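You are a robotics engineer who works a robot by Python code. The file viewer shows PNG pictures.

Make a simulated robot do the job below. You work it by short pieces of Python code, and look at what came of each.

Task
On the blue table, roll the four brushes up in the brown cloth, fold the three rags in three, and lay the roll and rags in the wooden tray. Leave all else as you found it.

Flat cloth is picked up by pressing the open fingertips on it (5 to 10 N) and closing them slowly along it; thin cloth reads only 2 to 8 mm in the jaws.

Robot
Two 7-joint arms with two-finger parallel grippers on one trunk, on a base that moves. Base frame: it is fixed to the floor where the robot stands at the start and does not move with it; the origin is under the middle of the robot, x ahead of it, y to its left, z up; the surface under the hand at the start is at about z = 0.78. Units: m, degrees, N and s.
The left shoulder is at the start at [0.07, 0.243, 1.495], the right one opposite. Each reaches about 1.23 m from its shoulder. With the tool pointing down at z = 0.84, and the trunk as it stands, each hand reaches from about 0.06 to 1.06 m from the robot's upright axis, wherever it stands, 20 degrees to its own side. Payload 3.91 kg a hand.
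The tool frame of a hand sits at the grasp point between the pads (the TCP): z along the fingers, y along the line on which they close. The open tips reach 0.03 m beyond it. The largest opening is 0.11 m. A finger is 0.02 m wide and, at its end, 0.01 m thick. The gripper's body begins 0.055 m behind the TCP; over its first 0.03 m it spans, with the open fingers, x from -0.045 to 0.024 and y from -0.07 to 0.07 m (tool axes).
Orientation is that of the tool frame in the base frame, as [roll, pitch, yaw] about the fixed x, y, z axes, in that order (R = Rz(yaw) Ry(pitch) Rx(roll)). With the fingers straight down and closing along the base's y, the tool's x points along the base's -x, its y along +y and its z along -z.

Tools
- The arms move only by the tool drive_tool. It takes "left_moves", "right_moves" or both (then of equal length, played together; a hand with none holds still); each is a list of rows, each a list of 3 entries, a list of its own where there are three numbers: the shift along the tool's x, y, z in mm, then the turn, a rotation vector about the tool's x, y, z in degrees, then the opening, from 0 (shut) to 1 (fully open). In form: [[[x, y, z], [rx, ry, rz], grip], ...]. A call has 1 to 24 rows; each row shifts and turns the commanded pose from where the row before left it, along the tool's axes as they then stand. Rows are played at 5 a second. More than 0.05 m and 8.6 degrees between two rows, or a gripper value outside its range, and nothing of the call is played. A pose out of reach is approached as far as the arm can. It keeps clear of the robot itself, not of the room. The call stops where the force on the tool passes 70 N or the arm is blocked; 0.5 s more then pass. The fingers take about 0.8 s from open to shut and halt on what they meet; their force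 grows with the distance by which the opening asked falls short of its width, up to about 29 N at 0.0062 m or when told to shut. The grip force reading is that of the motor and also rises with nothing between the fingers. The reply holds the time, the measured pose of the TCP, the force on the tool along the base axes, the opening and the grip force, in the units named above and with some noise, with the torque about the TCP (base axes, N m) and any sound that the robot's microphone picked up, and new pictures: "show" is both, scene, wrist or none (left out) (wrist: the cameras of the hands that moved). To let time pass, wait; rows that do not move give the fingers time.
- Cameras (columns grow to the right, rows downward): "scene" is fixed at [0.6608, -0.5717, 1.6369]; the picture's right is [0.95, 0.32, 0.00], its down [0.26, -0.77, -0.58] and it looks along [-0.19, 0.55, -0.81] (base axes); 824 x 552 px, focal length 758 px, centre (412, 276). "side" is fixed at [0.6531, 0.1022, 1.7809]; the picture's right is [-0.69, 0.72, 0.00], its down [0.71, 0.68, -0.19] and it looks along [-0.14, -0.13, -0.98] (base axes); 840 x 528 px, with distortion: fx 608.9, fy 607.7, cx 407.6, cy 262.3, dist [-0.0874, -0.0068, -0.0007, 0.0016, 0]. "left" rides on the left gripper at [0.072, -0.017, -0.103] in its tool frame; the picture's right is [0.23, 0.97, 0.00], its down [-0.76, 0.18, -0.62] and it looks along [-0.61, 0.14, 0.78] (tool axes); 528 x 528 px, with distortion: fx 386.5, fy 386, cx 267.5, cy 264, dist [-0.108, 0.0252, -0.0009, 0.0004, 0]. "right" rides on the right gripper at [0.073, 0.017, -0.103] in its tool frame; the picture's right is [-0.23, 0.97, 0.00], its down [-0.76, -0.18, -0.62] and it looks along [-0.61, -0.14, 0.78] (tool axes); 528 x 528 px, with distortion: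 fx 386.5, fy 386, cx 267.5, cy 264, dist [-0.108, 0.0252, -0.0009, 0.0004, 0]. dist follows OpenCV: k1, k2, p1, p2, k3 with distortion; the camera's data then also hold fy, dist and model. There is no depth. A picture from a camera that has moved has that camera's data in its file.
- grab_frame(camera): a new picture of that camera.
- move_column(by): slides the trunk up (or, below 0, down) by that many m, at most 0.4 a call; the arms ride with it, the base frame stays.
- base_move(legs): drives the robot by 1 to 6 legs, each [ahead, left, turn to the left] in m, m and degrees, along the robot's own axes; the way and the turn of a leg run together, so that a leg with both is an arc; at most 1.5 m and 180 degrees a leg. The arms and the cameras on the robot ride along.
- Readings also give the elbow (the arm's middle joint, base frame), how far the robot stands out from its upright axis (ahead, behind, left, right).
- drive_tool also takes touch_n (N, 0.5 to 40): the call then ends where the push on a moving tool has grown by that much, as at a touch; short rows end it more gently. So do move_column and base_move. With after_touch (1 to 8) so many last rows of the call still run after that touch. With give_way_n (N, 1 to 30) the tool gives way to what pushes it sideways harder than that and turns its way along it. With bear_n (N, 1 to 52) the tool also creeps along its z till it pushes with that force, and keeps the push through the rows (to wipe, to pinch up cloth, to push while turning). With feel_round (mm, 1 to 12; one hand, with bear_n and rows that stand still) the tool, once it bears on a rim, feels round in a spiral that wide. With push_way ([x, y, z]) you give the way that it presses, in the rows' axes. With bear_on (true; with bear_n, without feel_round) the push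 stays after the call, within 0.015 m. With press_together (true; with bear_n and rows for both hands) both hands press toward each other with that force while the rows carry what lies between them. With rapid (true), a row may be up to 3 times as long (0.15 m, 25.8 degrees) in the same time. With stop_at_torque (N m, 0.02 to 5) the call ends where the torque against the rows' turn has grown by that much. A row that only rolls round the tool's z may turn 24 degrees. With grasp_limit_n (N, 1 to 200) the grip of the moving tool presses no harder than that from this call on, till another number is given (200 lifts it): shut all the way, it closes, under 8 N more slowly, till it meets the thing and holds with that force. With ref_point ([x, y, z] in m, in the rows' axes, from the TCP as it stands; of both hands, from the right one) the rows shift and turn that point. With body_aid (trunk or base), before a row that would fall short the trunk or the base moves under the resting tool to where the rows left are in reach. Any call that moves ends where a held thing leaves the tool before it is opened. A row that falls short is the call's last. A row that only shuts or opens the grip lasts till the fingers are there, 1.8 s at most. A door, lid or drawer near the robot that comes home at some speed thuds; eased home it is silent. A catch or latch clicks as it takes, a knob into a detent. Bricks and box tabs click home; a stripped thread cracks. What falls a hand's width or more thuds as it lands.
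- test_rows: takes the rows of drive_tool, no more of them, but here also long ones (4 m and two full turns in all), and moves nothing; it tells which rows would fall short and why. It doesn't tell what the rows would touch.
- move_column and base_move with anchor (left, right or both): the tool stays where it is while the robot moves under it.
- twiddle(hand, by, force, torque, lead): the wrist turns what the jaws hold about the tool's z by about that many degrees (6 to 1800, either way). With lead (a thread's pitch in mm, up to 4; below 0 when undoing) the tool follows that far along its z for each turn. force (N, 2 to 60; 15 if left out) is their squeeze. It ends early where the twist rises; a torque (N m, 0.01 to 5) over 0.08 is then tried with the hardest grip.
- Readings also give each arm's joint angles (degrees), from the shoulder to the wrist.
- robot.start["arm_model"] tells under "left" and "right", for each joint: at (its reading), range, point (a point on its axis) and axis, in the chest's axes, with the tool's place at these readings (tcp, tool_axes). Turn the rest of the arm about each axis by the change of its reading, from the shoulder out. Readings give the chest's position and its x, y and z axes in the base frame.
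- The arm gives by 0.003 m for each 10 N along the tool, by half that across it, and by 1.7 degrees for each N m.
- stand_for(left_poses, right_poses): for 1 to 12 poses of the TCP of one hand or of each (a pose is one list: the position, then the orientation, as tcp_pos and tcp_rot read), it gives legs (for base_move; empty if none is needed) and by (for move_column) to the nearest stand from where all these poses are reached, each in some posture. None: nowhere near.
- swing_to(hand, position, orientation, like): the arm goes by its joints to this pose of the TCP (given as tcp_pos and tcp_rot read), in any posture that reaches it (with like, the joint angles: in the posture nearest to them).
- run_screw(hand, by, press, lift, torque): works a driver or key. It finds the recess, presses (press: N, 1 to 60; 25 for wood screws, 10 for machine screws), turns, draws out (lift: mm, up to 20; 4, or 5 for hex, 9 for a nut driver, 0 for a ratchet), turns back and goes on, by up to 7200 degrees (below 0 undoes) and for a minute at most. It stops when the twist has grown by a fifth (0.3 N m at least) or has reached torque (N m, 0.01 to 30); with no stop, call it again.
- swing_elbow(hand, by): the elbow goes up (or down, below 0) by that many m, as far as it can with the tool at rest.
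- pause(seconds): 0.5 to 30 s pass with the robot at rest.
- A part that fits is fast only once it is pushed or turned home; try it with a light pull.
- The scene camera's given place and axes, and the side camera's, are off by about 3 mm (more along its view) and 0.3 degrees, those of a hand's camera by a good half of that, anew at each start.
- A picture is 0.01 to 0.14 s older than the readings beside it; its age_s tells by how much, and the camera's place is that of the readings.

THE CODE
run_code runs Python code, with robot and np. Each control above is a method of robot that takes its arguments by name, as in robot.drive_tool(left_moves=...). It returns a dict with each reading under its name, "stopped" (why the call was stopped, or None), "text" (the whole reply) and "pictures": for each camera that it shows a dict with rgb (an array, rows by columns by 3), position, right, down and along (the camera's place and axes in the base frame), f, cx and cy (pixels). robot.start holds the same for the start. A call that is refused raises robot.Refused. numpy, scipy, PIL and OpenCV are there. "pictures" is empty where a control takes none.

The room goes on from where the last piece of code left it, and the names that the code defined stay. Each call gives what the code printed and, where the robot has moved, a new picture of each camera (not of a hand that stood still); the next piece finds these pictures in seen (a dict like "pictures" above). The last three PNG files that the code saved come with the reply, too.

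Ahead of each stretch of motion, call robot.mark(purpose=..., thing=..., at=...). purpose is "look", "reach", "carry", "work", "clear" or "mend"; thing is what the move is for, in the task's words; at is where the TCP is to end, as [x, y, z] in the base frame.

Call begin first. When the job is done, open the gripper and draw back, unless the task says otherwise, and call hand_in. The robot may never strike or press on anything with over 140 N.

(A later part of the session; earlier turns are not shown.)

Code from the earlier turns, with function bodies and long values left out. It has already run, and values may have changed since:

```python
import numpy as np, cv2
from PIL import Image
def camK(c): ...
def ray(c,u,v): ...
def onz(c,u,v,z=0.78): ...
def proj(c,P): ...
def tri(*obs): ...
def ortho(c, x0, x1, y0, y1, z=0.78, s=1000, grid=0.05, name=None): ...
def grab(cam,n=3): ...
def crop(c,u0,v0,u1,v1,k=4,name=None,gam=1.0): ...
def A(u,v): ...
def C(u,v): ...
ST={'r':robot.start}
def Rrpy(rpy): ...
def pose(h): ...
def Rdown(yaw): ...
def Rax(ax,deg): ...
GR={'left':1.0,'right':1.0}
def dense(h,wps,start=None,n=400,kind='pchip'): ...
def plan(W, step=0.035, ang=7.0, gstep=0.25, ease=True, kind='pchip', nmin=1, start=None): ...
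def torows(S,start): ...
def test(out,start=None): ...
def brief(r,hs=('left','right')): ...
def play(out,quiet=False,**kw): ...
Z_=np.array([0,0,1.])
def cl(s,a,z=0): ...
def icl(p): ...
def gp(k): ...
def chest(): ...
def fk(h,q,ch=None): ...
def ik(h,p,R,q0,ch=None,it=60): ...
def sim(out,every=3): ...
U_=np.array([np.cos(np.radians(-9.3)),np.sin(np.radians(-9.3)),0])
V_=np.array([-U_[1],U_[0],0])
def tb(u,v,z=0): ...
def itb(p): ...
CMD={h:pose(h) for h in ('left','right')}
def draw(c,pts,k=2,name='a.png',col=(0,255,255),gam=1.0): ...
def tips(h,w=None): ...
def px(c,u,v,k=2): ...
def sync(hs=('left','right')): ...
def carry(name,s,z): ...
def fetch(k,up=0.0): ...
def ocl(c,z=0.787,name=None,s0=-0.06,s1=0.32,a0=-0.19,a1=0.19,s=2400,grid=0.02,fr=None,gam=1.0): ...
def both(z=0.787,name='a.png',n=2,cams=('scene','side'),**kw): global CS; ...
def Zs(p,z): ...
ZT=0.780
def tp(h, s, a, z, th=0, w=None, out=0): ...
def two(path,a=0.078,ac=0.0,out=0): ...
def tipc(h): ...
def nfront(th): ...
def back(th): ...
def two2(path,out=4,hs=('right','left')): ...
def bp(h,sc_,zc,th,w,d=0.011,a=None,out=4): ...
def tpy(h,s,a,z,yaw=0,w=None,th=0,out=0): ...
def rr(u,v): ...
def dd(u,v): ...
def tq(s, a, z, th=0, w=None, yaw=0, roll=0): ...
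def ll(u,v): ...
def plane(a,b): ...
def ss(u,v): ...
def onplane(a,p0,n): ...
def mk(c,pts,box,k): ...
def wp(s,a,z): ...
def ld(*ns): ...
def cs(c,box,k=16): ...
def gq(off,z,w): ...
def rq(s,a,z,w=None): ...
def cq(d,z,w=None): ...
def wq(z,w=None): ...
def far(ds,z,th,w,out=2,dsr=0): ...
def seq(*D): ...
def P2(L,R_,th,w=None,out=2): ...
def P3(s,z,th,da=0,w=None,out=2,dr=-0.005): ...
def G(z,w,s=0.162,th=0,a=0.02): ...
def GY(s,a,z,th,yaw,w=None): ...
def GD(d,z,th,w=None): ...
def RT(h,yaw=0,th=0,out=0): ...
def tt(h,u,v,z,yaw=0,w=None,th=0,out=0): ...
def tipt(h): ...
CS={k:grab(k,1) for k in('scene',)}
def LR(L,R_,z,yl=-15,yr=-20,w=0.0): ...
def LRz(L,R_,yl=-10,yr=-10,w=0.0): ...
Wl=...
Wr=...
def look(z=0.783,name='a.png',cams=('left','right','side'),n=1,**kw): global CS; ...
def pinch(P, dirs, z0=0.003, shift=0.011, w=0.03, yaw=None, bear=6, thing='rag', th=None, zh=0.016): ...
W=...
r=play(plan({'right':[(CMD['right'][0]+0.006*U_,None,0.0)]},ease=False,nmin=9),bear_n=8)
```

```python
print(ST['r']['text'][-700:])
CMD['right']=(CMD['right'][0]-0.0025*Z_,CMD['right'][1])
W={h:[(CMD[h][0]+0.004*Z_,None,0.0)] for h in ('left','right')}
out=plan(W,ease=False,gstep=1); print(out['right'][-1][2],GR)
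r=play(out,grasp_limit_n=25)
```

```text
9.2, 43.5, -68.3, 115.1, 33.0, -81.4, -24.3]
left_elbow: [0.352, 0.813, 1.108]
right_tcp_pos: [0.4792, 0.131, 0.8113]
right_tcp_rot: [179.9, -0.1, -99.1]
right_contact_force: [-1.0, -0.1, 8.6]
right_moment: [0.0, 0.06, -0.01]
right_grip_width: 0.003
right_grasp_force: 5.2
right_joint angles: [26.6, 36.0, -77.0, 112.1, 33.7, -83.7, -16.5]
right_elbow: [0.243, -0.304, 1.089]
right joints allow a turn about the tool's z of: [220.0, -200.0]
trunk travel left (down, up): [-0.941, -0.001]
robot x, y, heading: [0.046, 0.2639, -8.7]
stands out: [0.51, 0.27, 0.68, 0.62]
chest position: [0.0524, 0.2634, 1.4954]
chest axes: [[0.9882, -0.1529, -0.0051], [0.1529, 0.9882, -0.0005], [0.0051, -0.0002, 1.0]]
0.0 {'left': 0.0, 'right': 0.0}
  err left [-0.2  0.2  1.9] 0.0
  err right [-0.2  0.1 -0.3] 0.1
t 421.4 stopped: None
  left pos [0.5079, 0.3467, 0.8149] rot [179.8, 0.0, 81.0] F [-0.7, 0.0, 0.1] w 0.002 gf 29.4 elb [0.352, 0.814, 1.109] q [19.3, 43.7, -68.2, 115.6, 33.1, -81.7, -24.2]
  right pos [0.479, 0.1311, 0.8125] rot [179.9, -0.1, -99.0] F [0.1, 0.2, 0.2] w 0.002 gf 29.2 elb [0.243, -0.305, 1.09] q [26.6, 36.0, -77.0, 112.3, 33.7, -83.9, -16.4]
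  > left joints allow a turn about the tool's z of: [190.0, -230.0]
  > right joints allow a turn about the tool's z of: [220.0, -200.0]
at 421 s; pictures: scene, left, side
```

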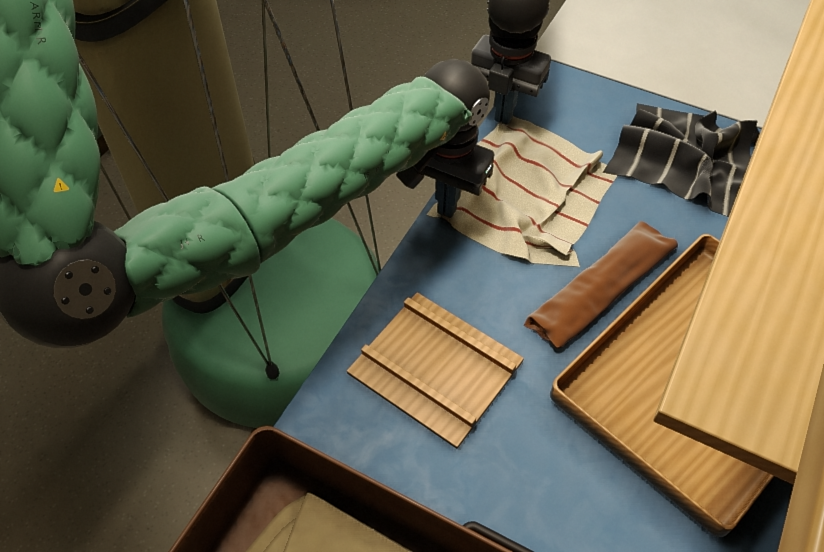

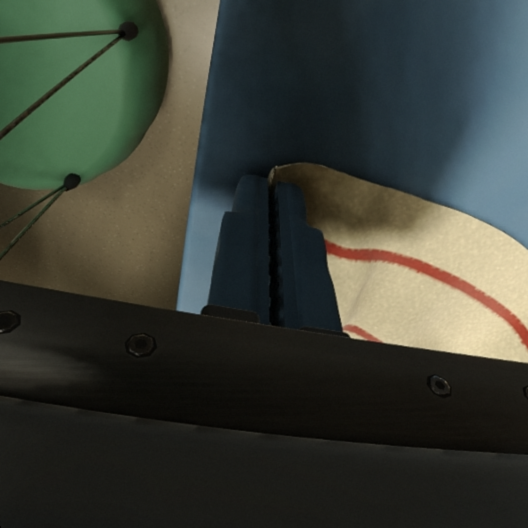

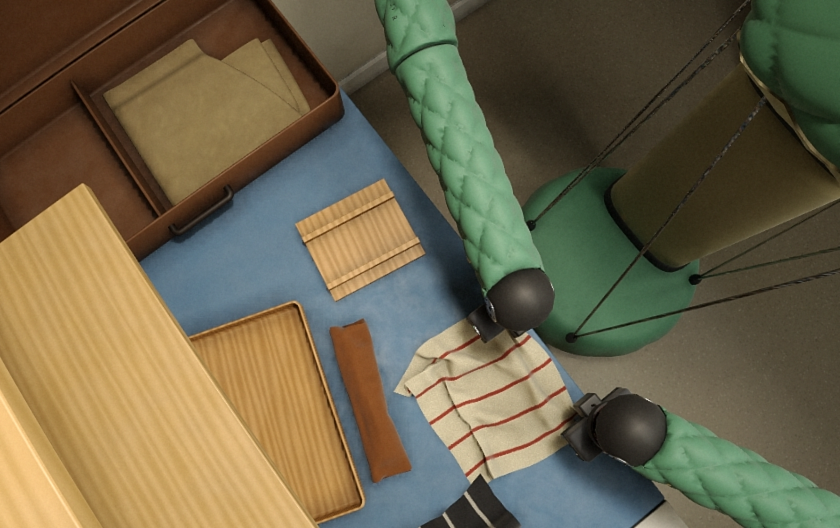

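```python
def H2(u,vc,z,th,half=0.110,dzr=0.0,dur=0.0,w=None,yaw=0):
    c,s=np.cos(np.radians(yaw)),np.sin(np.radians(yaw))
    return {'left':tt('left',u-half*s,vc+half*c,z,th=th,w=w,yaw=yaw),'right':tt('right',u+dur+half*s,vc-half*c,z+dzr,th=th,w=w,yaw=yaw)}
W=seq(H2(0.455,0.31,0.07,-5,dzr=-0.008),H2(0.48,0.29,0.17,-12,dzr=-0.016),H2(0.53,0.25,0.26,-18,dzr=-0.017),H2(0.585,0.232,0.285,-20,dzr=-0.017))
out=plan(W,step=0.028); sim(out,5); t_=test(out)
```

```text
left 0 elb [0.355 0.815 1.111] wr [0.505 0.347 1.018] q [ 20.  44. -68. 116.  33. -82. -24.] 0.0001
left 5 elb [0.384 0.818 1.131] wr [0.493 0.33  1.147] q [ 24.  45. -65. 129.  30. -91. -20.] 0.0
left 10 elb [0.45  0.76  1.132] wr [0.516 0.279 1.252] q [  33.   38.  -63.  132.   31. -102.  -18.] 0.0
left 13 elb [0.48  0.731 1.139] wr [0.558 0.255 1.272] q [  37.   35.  -61.  128.   32. -102.  -20.] 0.0001
right 0 elb [ 0.243 -0.306  1.094] wr [0.475 0.131 1.016] q [ 27.  36. -77. 113.  34. -84. -16.] 0.0001
right 5 elb [ 0.252 -0.344  1.131] wr [0.457 0.113 1.132] q [ 31.  41. -74. 126.  30. -91. -13.] 0.0
right 10 elb [ 0.265 -0.388  1.189] wr [0.481 0.061 1.235] q [ 37.  47. -69. 133.  34. -94. -15.] 0.0
right 13 elb [ 0.278 -0.396  1.208] wr [0.523 0.038 1.255] q [ 40.  47. -66. 130.  37. -92. -18.] 0.0
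every row is in reach
at 421 s; pictures: scene, side
```

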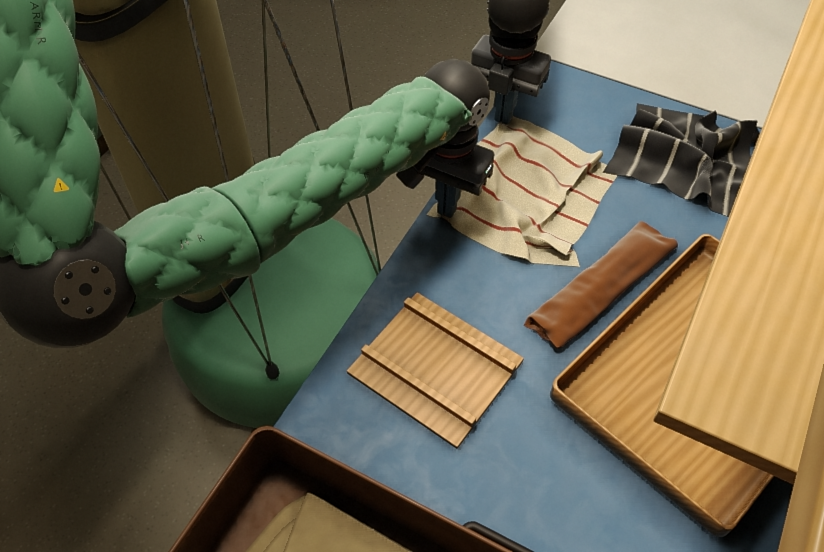

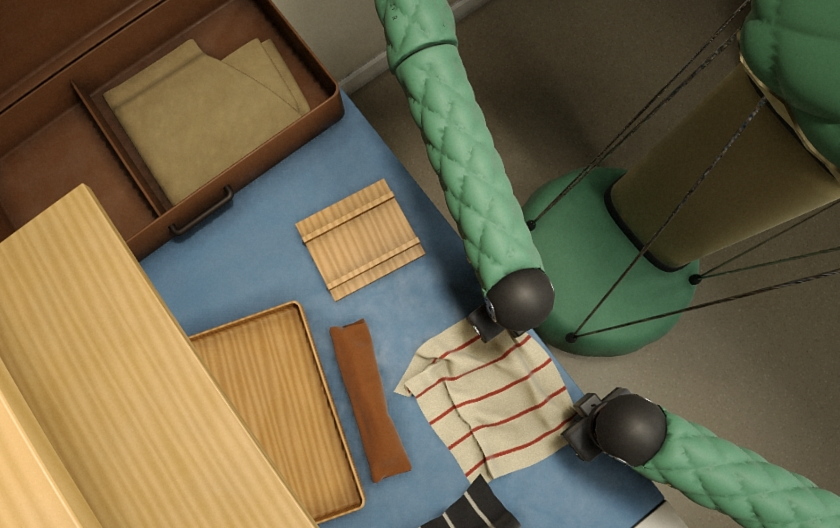

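```python
robot.mark(purpose='work',thing='beige rag',at=list(W['right'][-1][0]))
r=play(out); print(tipt('left'),tipt('right'))
```

```text
err left [-0.2 -0.9  1.3] 0.45
  err right [-0.  -1.9 -0.8] 0.33
t 425.2 stopped: None
  left pos [0.6223, 0.2437, 1.0945] rot [159.8, 0.0, 80.3] F [-0.6, -0.1, 0.1] w 0.002 gf 29.1 elb [0.479, 0.733, 1.137] q [36.5, 35.5, -61.2, 129.7, 31.6, -102.7, -20.0]
  right pos [0.5869, 0.0256, 1.0754] rot [-159.9, 0.3, -99.2] F [0.3, -0.3, 0.3] w 0.0018 gf 29.1 elb [0.275, -0.4, 1.207] q [39.7, 47.9, -66.0, 131.4, 35.8, -92.1, -17.5]
  > left joints allow a turn about the tool's z of: [210.0, -180.0]
  > right joints allow a turn about the tool's z of: [250.0, -200.0]
[0.5851 0.341  0.2863] [0.5854 0.1203 0.2672]
at 425 s; pictures: scene, right, left, side
```

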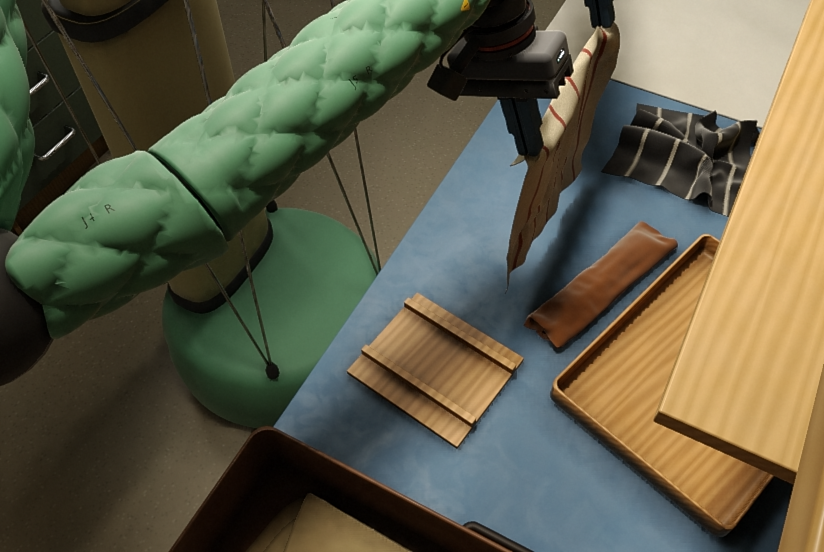

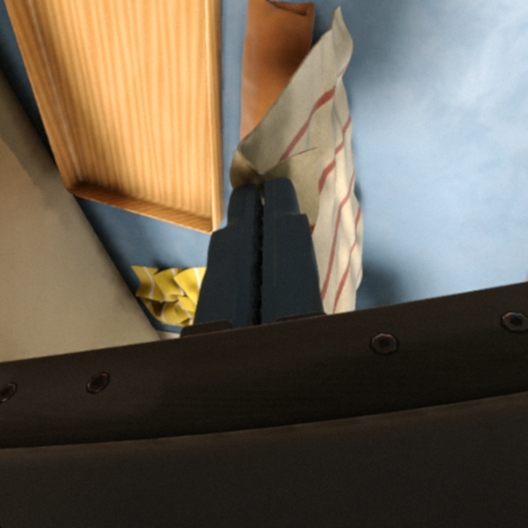

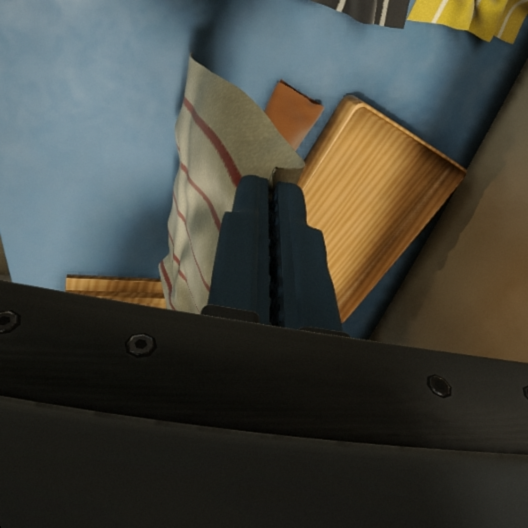

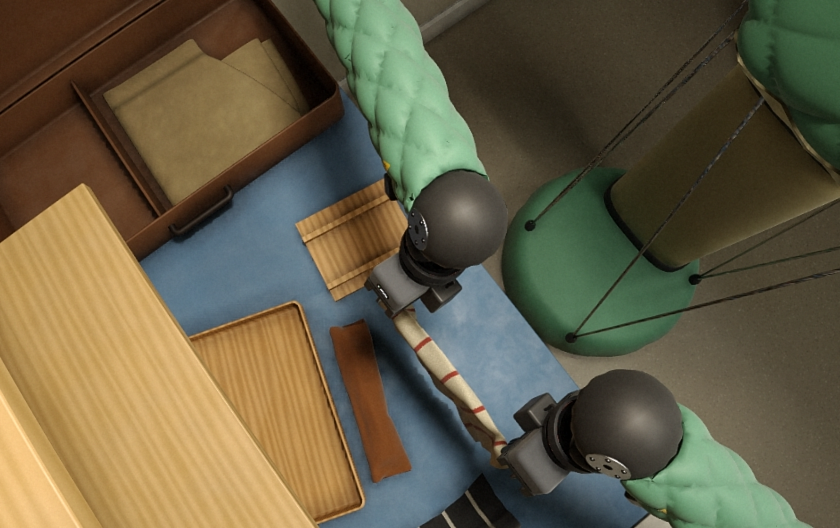

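```python
HL,HR=seen['left'],seen['right']; HS=seen['scene']
def itb3(q): return np.array([q@U_,q@V_,q[2]-ZT]).round(4)
try:
    q=tri([(HS,507.5,289),(HR,338,6)]); print(q)
except Exception as e: print(e)
for z in (0.79,0.80,0.81,0.82): print(z,itb3(onz(HL,190,57,z)),itb3(onz(HR,338,6,z)),itb3(onz(HS,507.5,289,z)))
kw=dict(s0=0.6,s1=1.15,a0=-0.12,a1=0.66,s=1200,grid=0.05,fr=tb,gam=0.7)
Image.fromarray(np.hstack([ocl(c,0.79,**kw) for c in (HL,HR)])).save('a.png')
```

```text
not enough values to unpack (expected 3, got 2)
0.79 [0.6088 0.3312 0.01  ] [0.6048 0.086  0.01  ] [0.585  0.1172 0.01  ]
0.8 [0.6067 0.3333 0.02  ] [0.6027 0.0849 0.02  ] [0.5868 0.1104 0.02  ]
0.81 [0.6045 0.3354 0.03  ] [0.6005 0.0839 0.03  ] [0.5887 0.1036 0.03  ]
0.82 [0.6024 0.3375 0.04  ] [0.5983 0.0829 0.04  ] [0.5906 0.0968 0.04  ]
at 425 s; pictures: a.png
```

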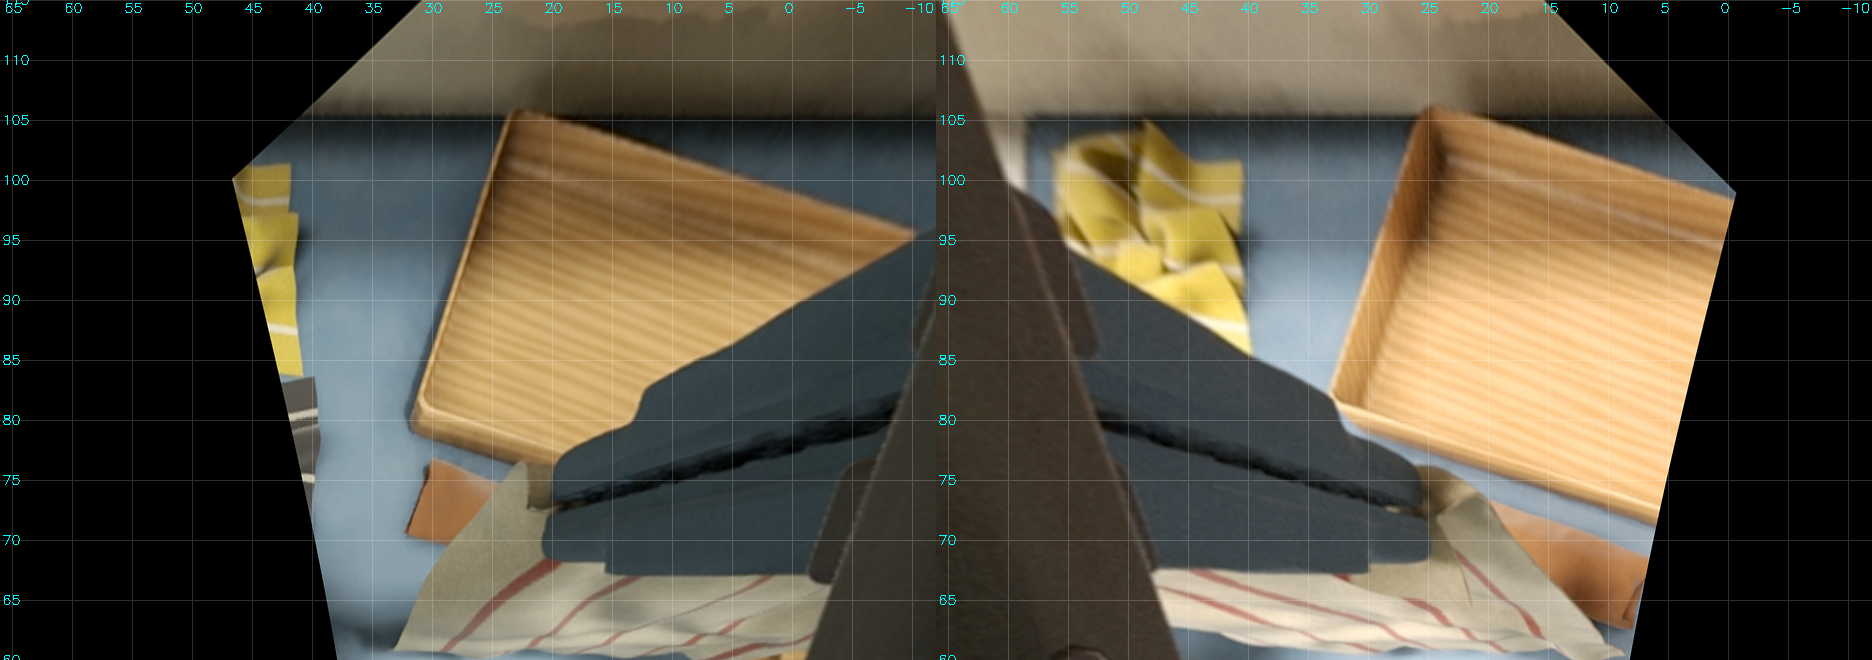

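```python
W=seq(H2(0.612,0.235,0.252,-20,dzr=-0.017),H2(0.602,0.235,0.224,-20,dzr=-0.017),H2(0.56,0.235,0.188,-18,dzr=-0.017),H2(0.47,0.235,0.105,-12,dzr=-0.017))
out=plan(W,step=0.018)
robot.mark(purpose='work',thing='beige rag',at=list(W['right'][-1][0]))
r=play(out); print(tipt('left'),tipt('right'))
look(cams=('scene','side'),s0=0.38,s1=0.70,a0=0.06,a1=0.42)
```

```text
err left [-0.3  0.1  1.9] 0.3
  err right [-0.6 -0.2 -0.1] 0.5
t 430.3 stopped: None
  left pos [0.5131, 0.2656, 0.9162] rot [168.0, 0.0, 80.4] F [-0.5, 0.1, 0.4] w 0.002 gf 29.0 elb [0.382, 0.767, 1.09] q [23.0, 38.1, -69.2, 124.8, 23.0, -91.5, -17.7]
  right pos [0.4773, 0.0482, 0.8972] rot [-168.0, 0.5, -99.3] F [0.2, -0.4, 0.1] w 0.0018 gf 29.0 elb [0.202, -0.385, 1.15] q [26.6, 47.5, -74.5, 125.5, 25.7, -82.3, -14.5]
  > left joints allow a turn about the tool's z of: [210.0, -190.0]
  > right joints allow a turn about the tool's z of: [240.0, -200.0]
[0.4697 0.345  0.1069] [0.4695 0.125  0.0879]
at 430 s; pictures: scene, right, left, side, a.png
```

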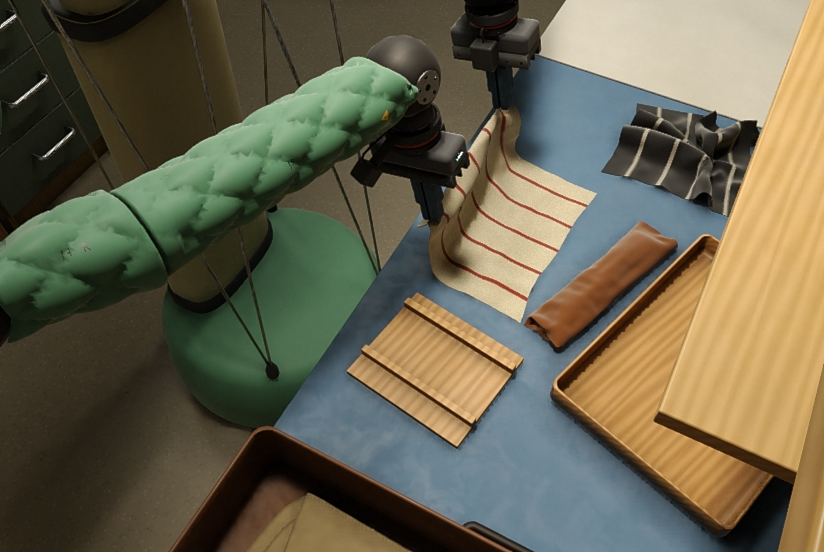

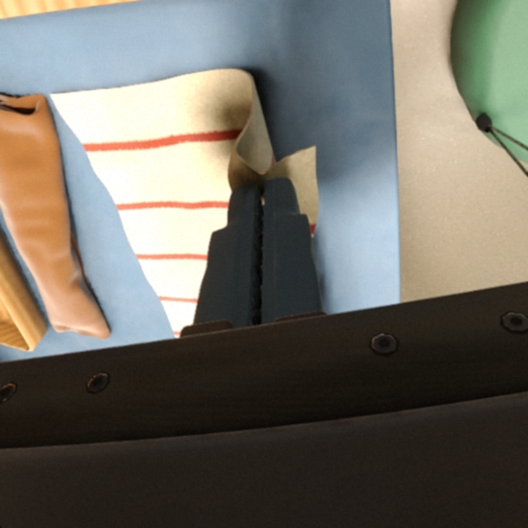

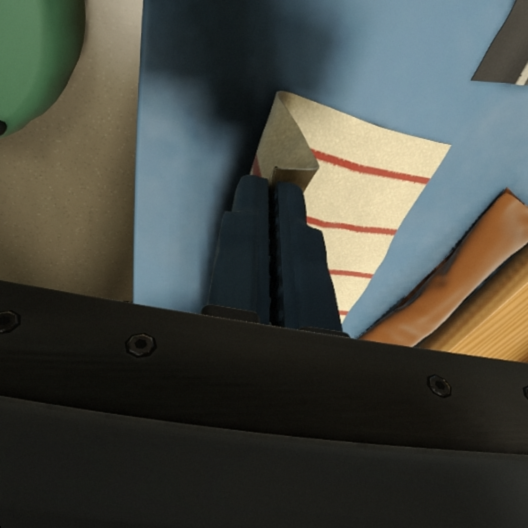

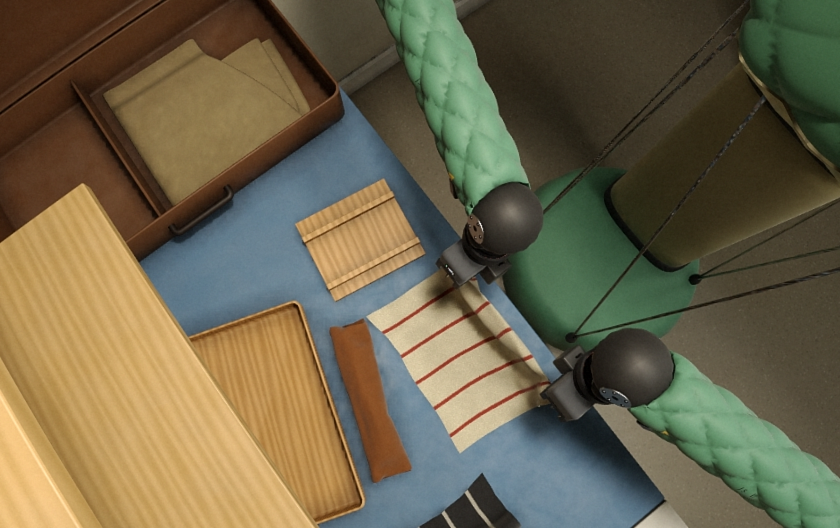

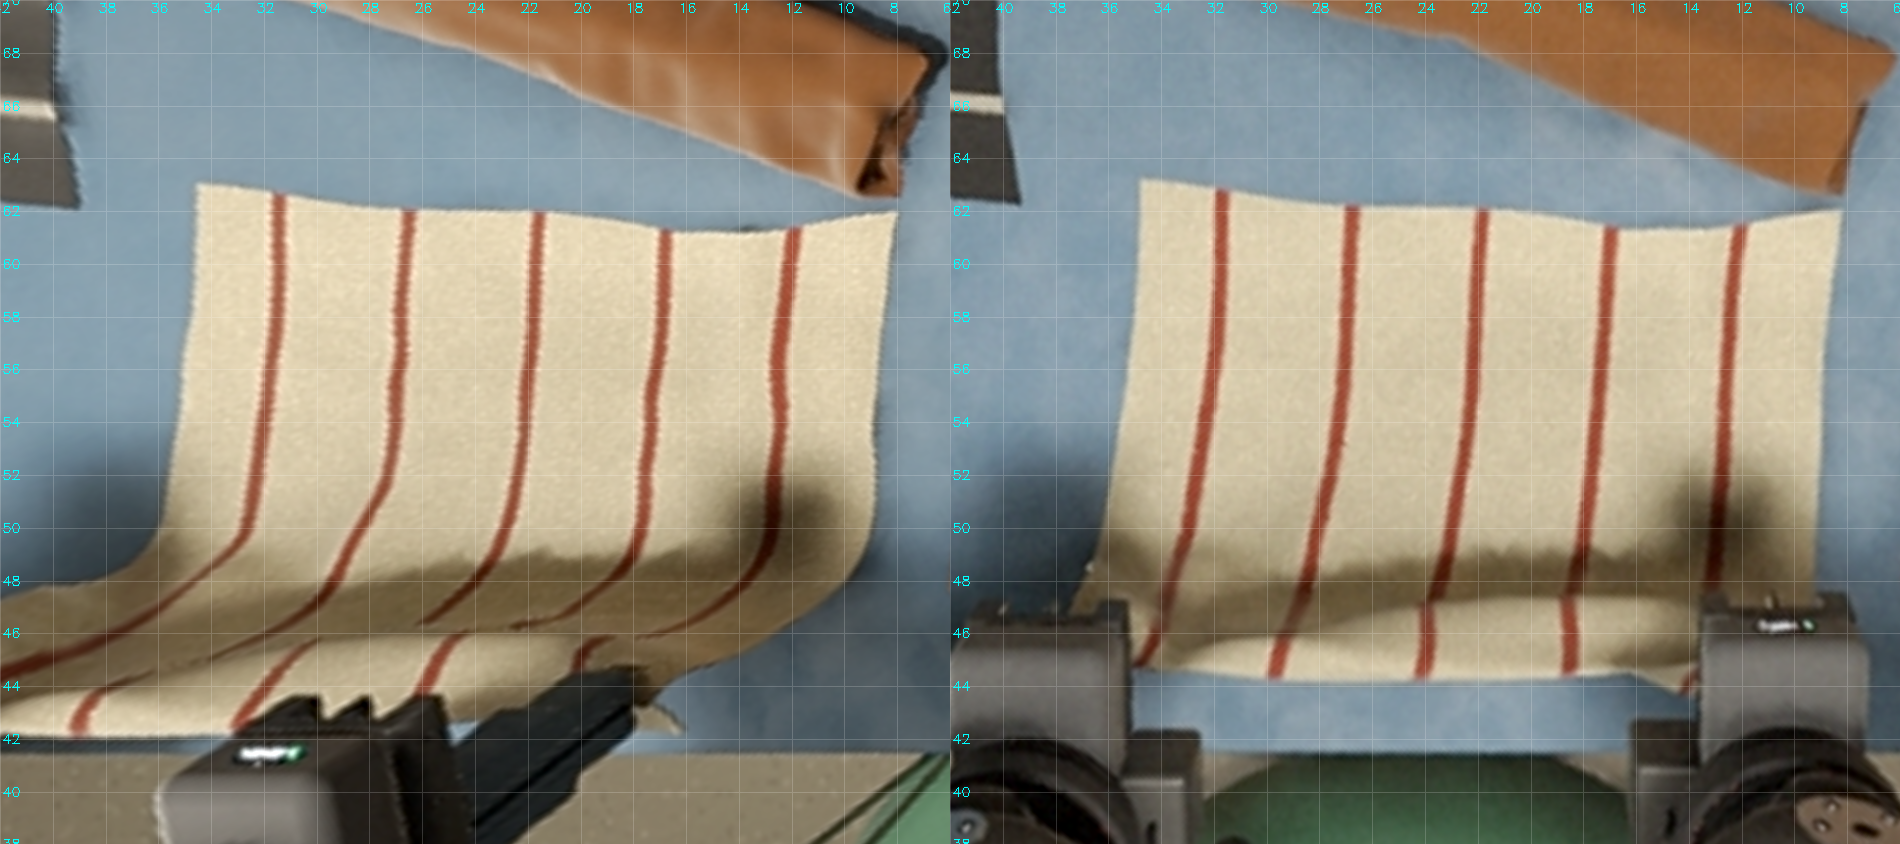

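```python
def HH(L,R_,th,vl,vr,w=None): return {'left':tt('left',L[0],vl,L[1],th=th,w=w),'right':tt('right',R_[0],vr,R_[1],th=th,w=w)}
sync()
W=seq(HH((0.453,0.084),(0.453,0.067),-6,0.342,0.122),HH((0.462,0.066),(0.459,0.051),6,0.339,0.119),HH((0.490,0.049),(0.480,0.037),18,0.336,0.116),HH((0.509,0.024),(0.494,0.020),28,0.334,0.114),HH((0.513,0.012),(0.497,0.012),32,0.334,0.114))
out=plan(W,step=0.012,ang=5)
robot.mark(purpose='work',thing='beige rag',at=list(W['right'][-1][0]))
r=play(out); print(tipt('left'),tipt('right'))
look(cams=('scene','side'),s0=0.38,s1=0.66,a0=0.06,a1=0.40)
```

```text
err left [-0.  -0.  -0.5] 0.24
  err right [ 0.  -1.1 -0.3] 0.35
t 433.7 stopped: None
  left pos [0.5759, 0.2441, 0.8169] rot [-148.1, -0.2, 80.8] F [-1.0, -0.8, 0.1] w 0.002 gf 28.8 elb [0.43, 0.663, 1.064] q [28.1, 26.4, -62.9, 92.5, 62.7, -102.5, -33.7]
  right pos [0.5246, 0.0285, 0.8171] rot [148.2, -0.2, -99.5] F [-0.5, 0.7, -0.5] w 0.0017 gf 29.1 elb [0.277, -0.326, 1.124] q [32.2, 38.0, -70.7, 97.3, 70.0, -94.5, -34.3]
  > left joints allow a turn about the tool's z of: [140.0, -210.0]
  > right joints allow a turn about the tool's z of: [220.0, -140.0]
[0.513  0.334  0.0114] [0.4973 0.1129 0.0116]
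at 434 s; pictures: scene, right, left, side, a.png
```

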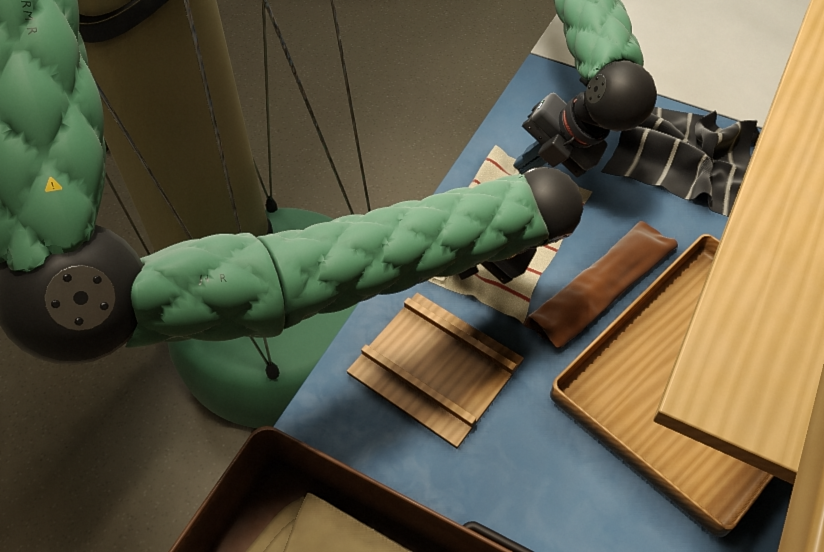

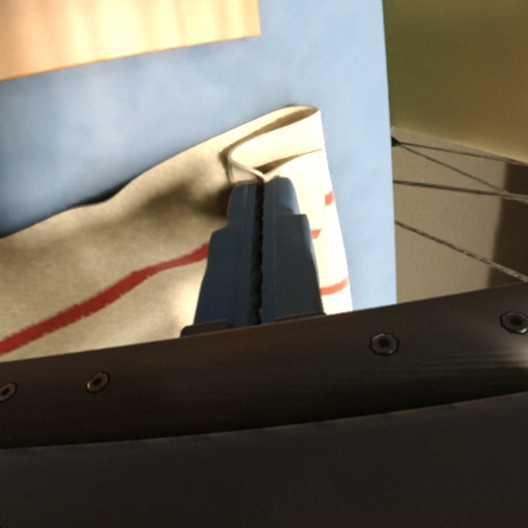

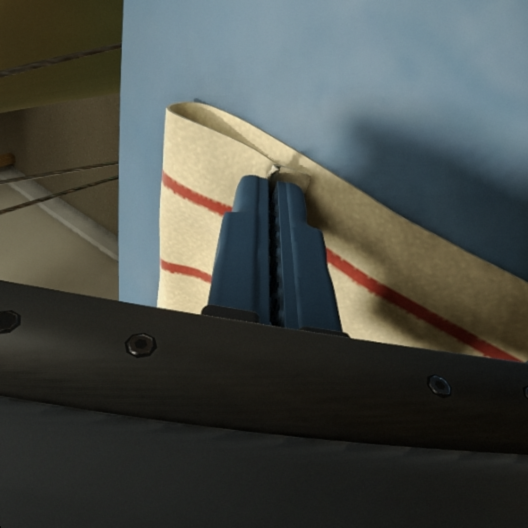

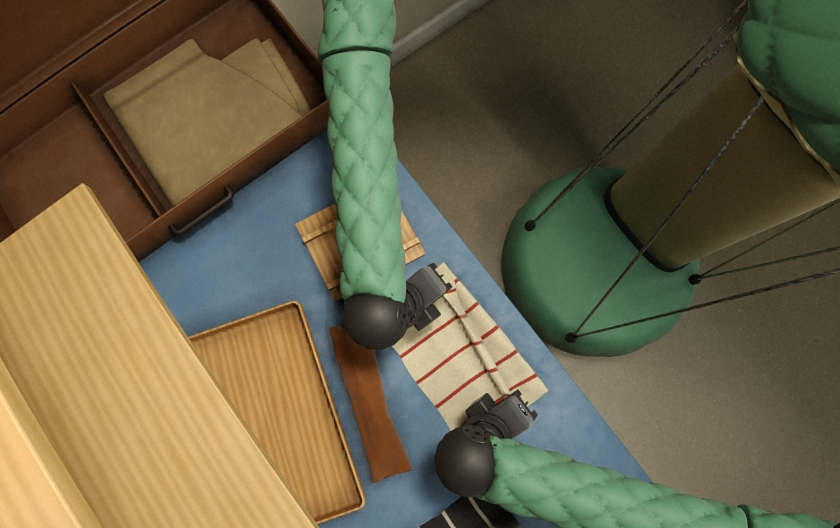

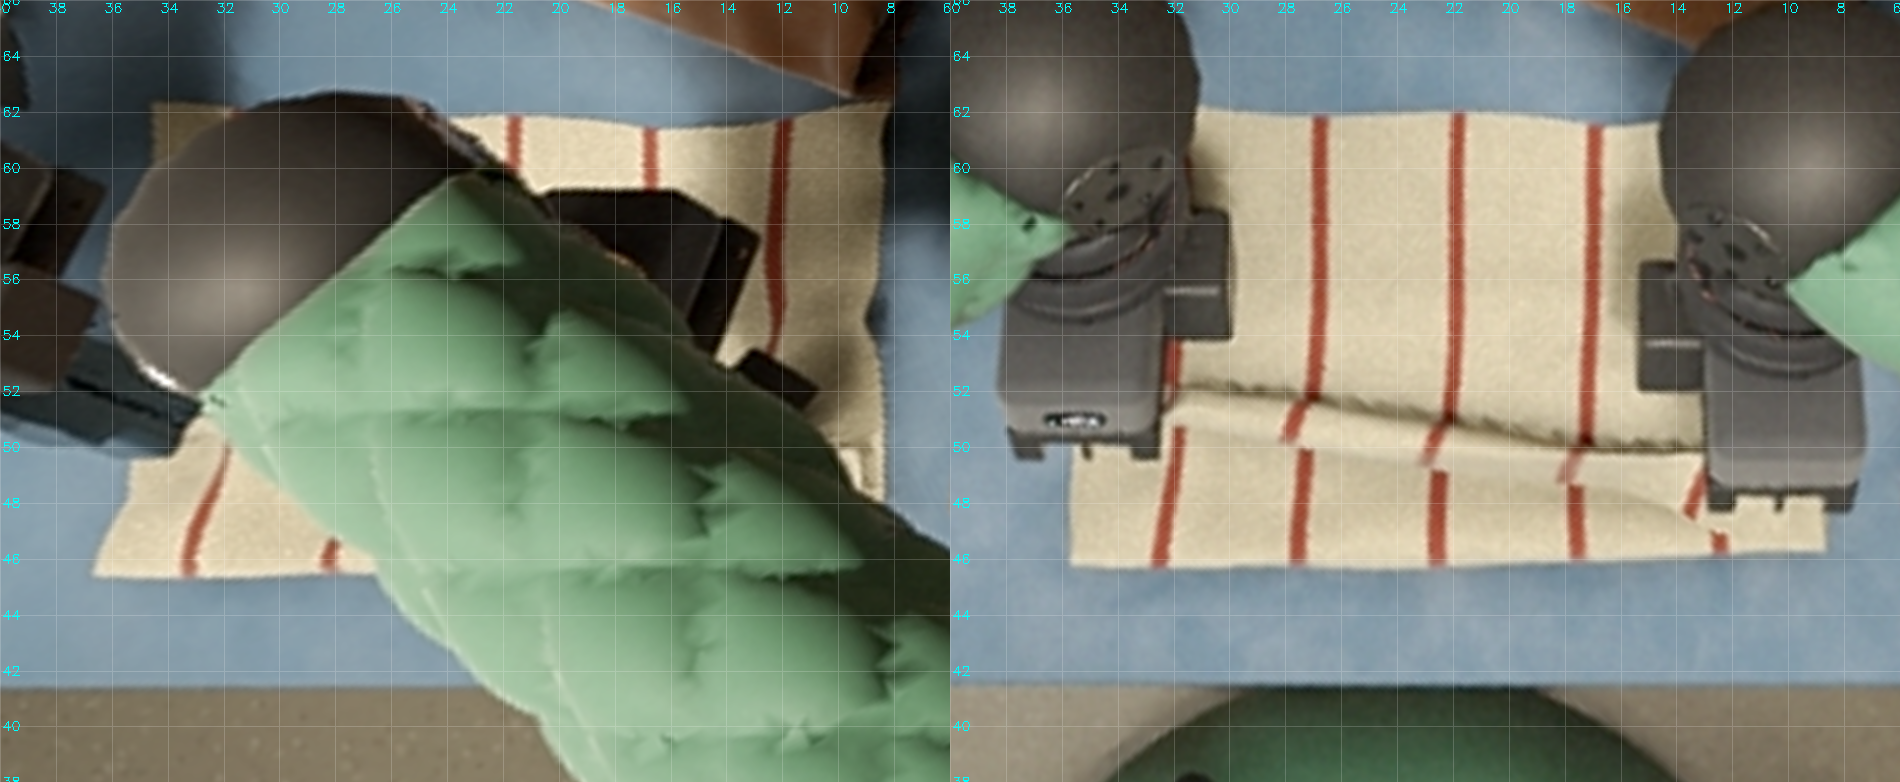

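```python
robot.mark(purpose='work',thing='beige rag',at=list(tt('right',0.55,0.114,0.005)[0]))
W=seq(HH((0.513,0.010),(0.497,0.010),24,0.334,0.114,w=0.010),HH((0.520,0.0065),(0.504,0.0065),10,0.334,0.114,w=0.012),HH((0.535,0.0052),(0.522,0.0052),4,0.334,0.114,w=0.012),HH((0.556,0.0052),(0.552,0.0052),2,0.334,0.114,w=0.012),HH((0.585,0.025),(0.582,0.025),0,0.328,0.114,w=0.022),HH((0.612,0.03),(0.608,0.03),0,0.321,0.112,w=0.030))
r=play(plan(W,step=0.011,ang=5,gstep=0.08))
look(cams=('scene','side'),s0=0.42,s1=0.66,a0=0.06,a1=0.40)
```

```text
err left [ 0.5 -0.4 -0.4] 0.14
  err right [-0.  -0.5 -0.3] 0.47
t 437.2 stopped: None
  left pos [0.6563, 0.2175, 0.8396] rot [179.9, 0.1, 80.7] F [-0.5, -0.1, 0.5] w 0.0302 gf 0.0 elb [0.447, 0.676, 1.08] q [30.6, 28.3, -65.3, 99.3, 38.9, -87.8, -30.4]
  right pos [0.6181, 0.0118, 0.8397] rot [179.7, -0.2, -99.6] F [-0.2, 0.3, -0.2] w 0.0293 gf 0.1 elb [0.281, -0.346, 1.145] q [34.7, 40.4, -71.1, 103.2, 46.0, -80.4, -29.7]
  > left joints allow a turn about the tool's z of: [160.0, -210.0]
  > right joints allow a turn about the tool's z of: [260.0, -160.0]
at 437 s; pictures: scene, right, left, side, a.png
```

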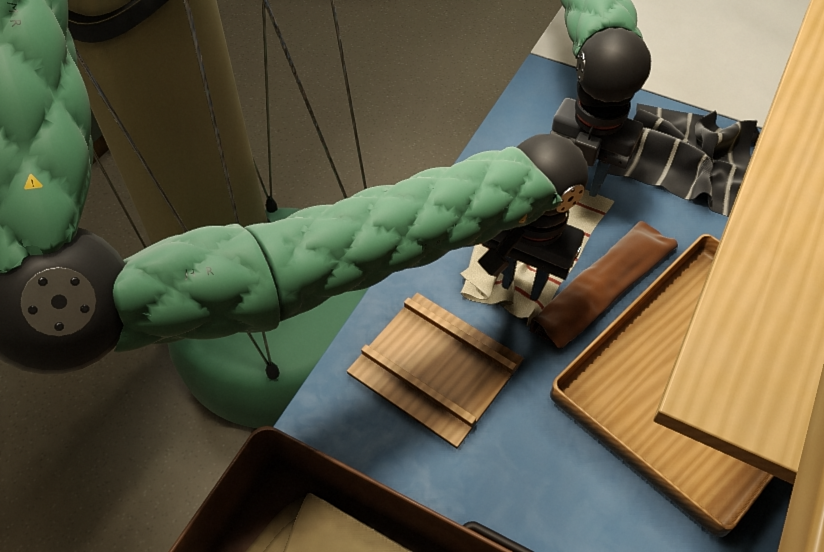

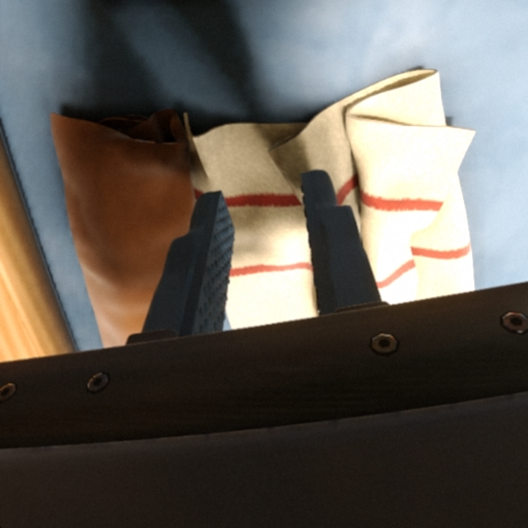

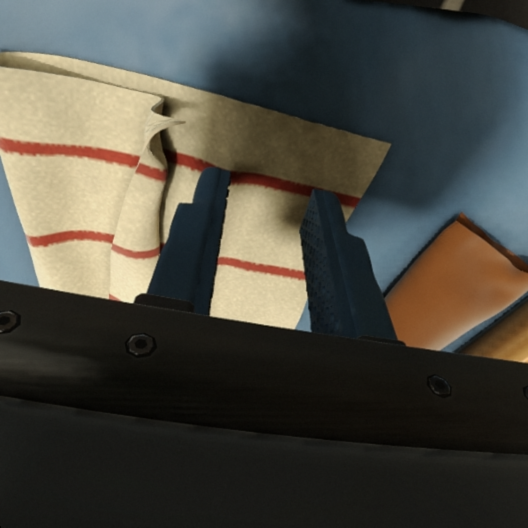

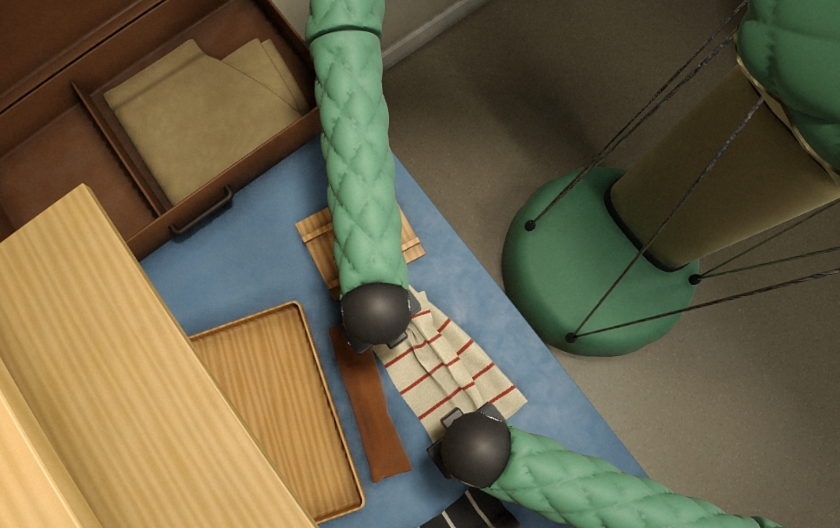

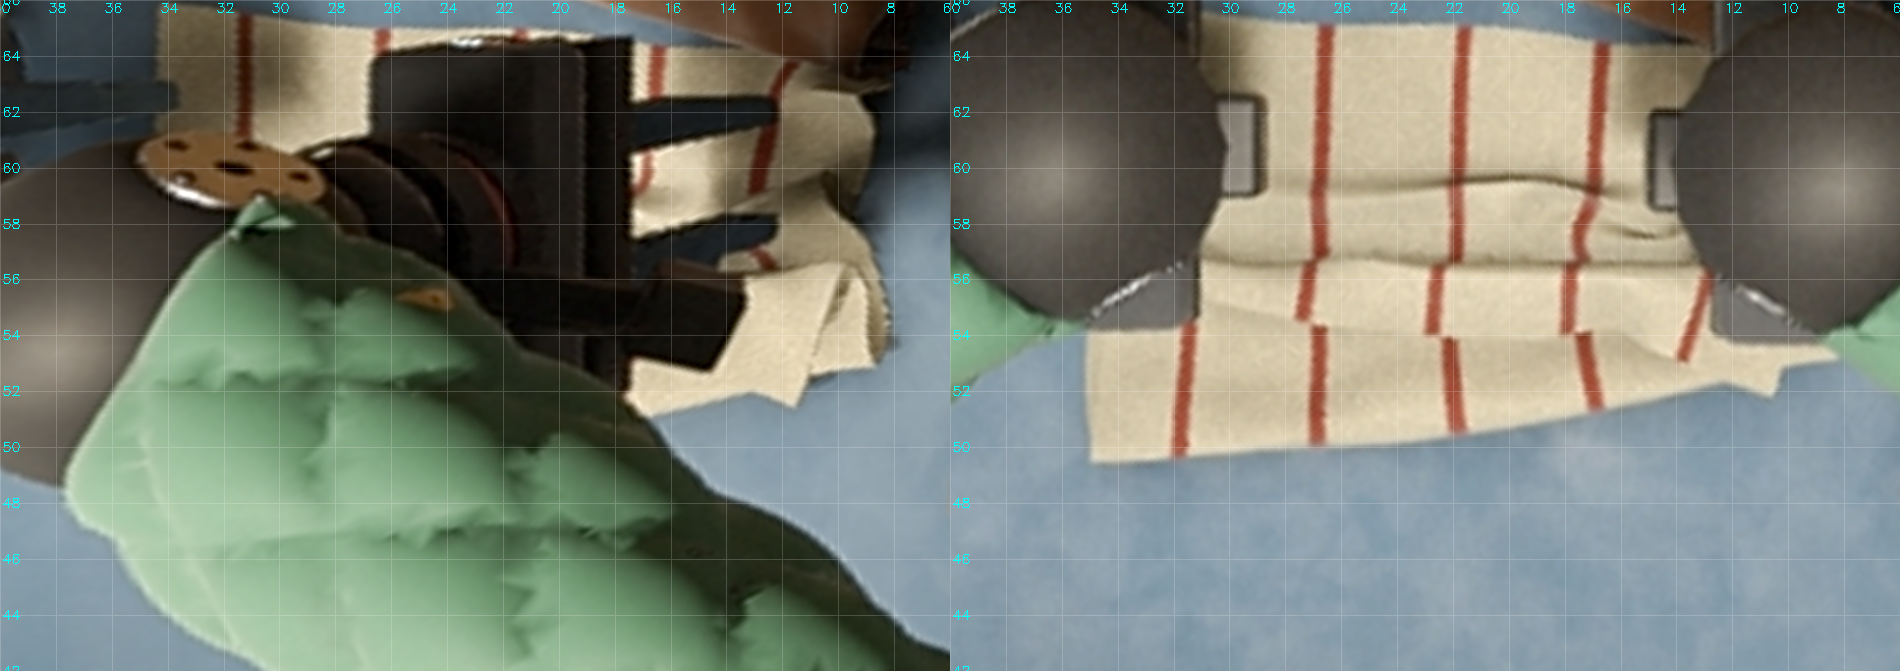

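```python
look(z=0.787,cams=('left','right','scene'),s0=0.47,s1=0.68,a0=0.06,a1=0.38,grid=0.01)
print([ (j['at'],j['range']) for j in robot.start['arm_model']['left']['joints']] if 'joints' in robot.start['arm_model']['left'] else robot.start['arm_model']['left'].keys())
Image.fromarray(np.hstack([crop(CS['left'],60,40,300,280,3.5,gam=0.7),crop(CS['right'],260,40,500,280,3.5,gam=1.2)])).save('b.png')
```

```text
dict_keys(['at', 'range', 'point', 'axis', 'slides', 'tcp', 'tool_axes'])
at 437 s; pictures: a.png, b.png
```

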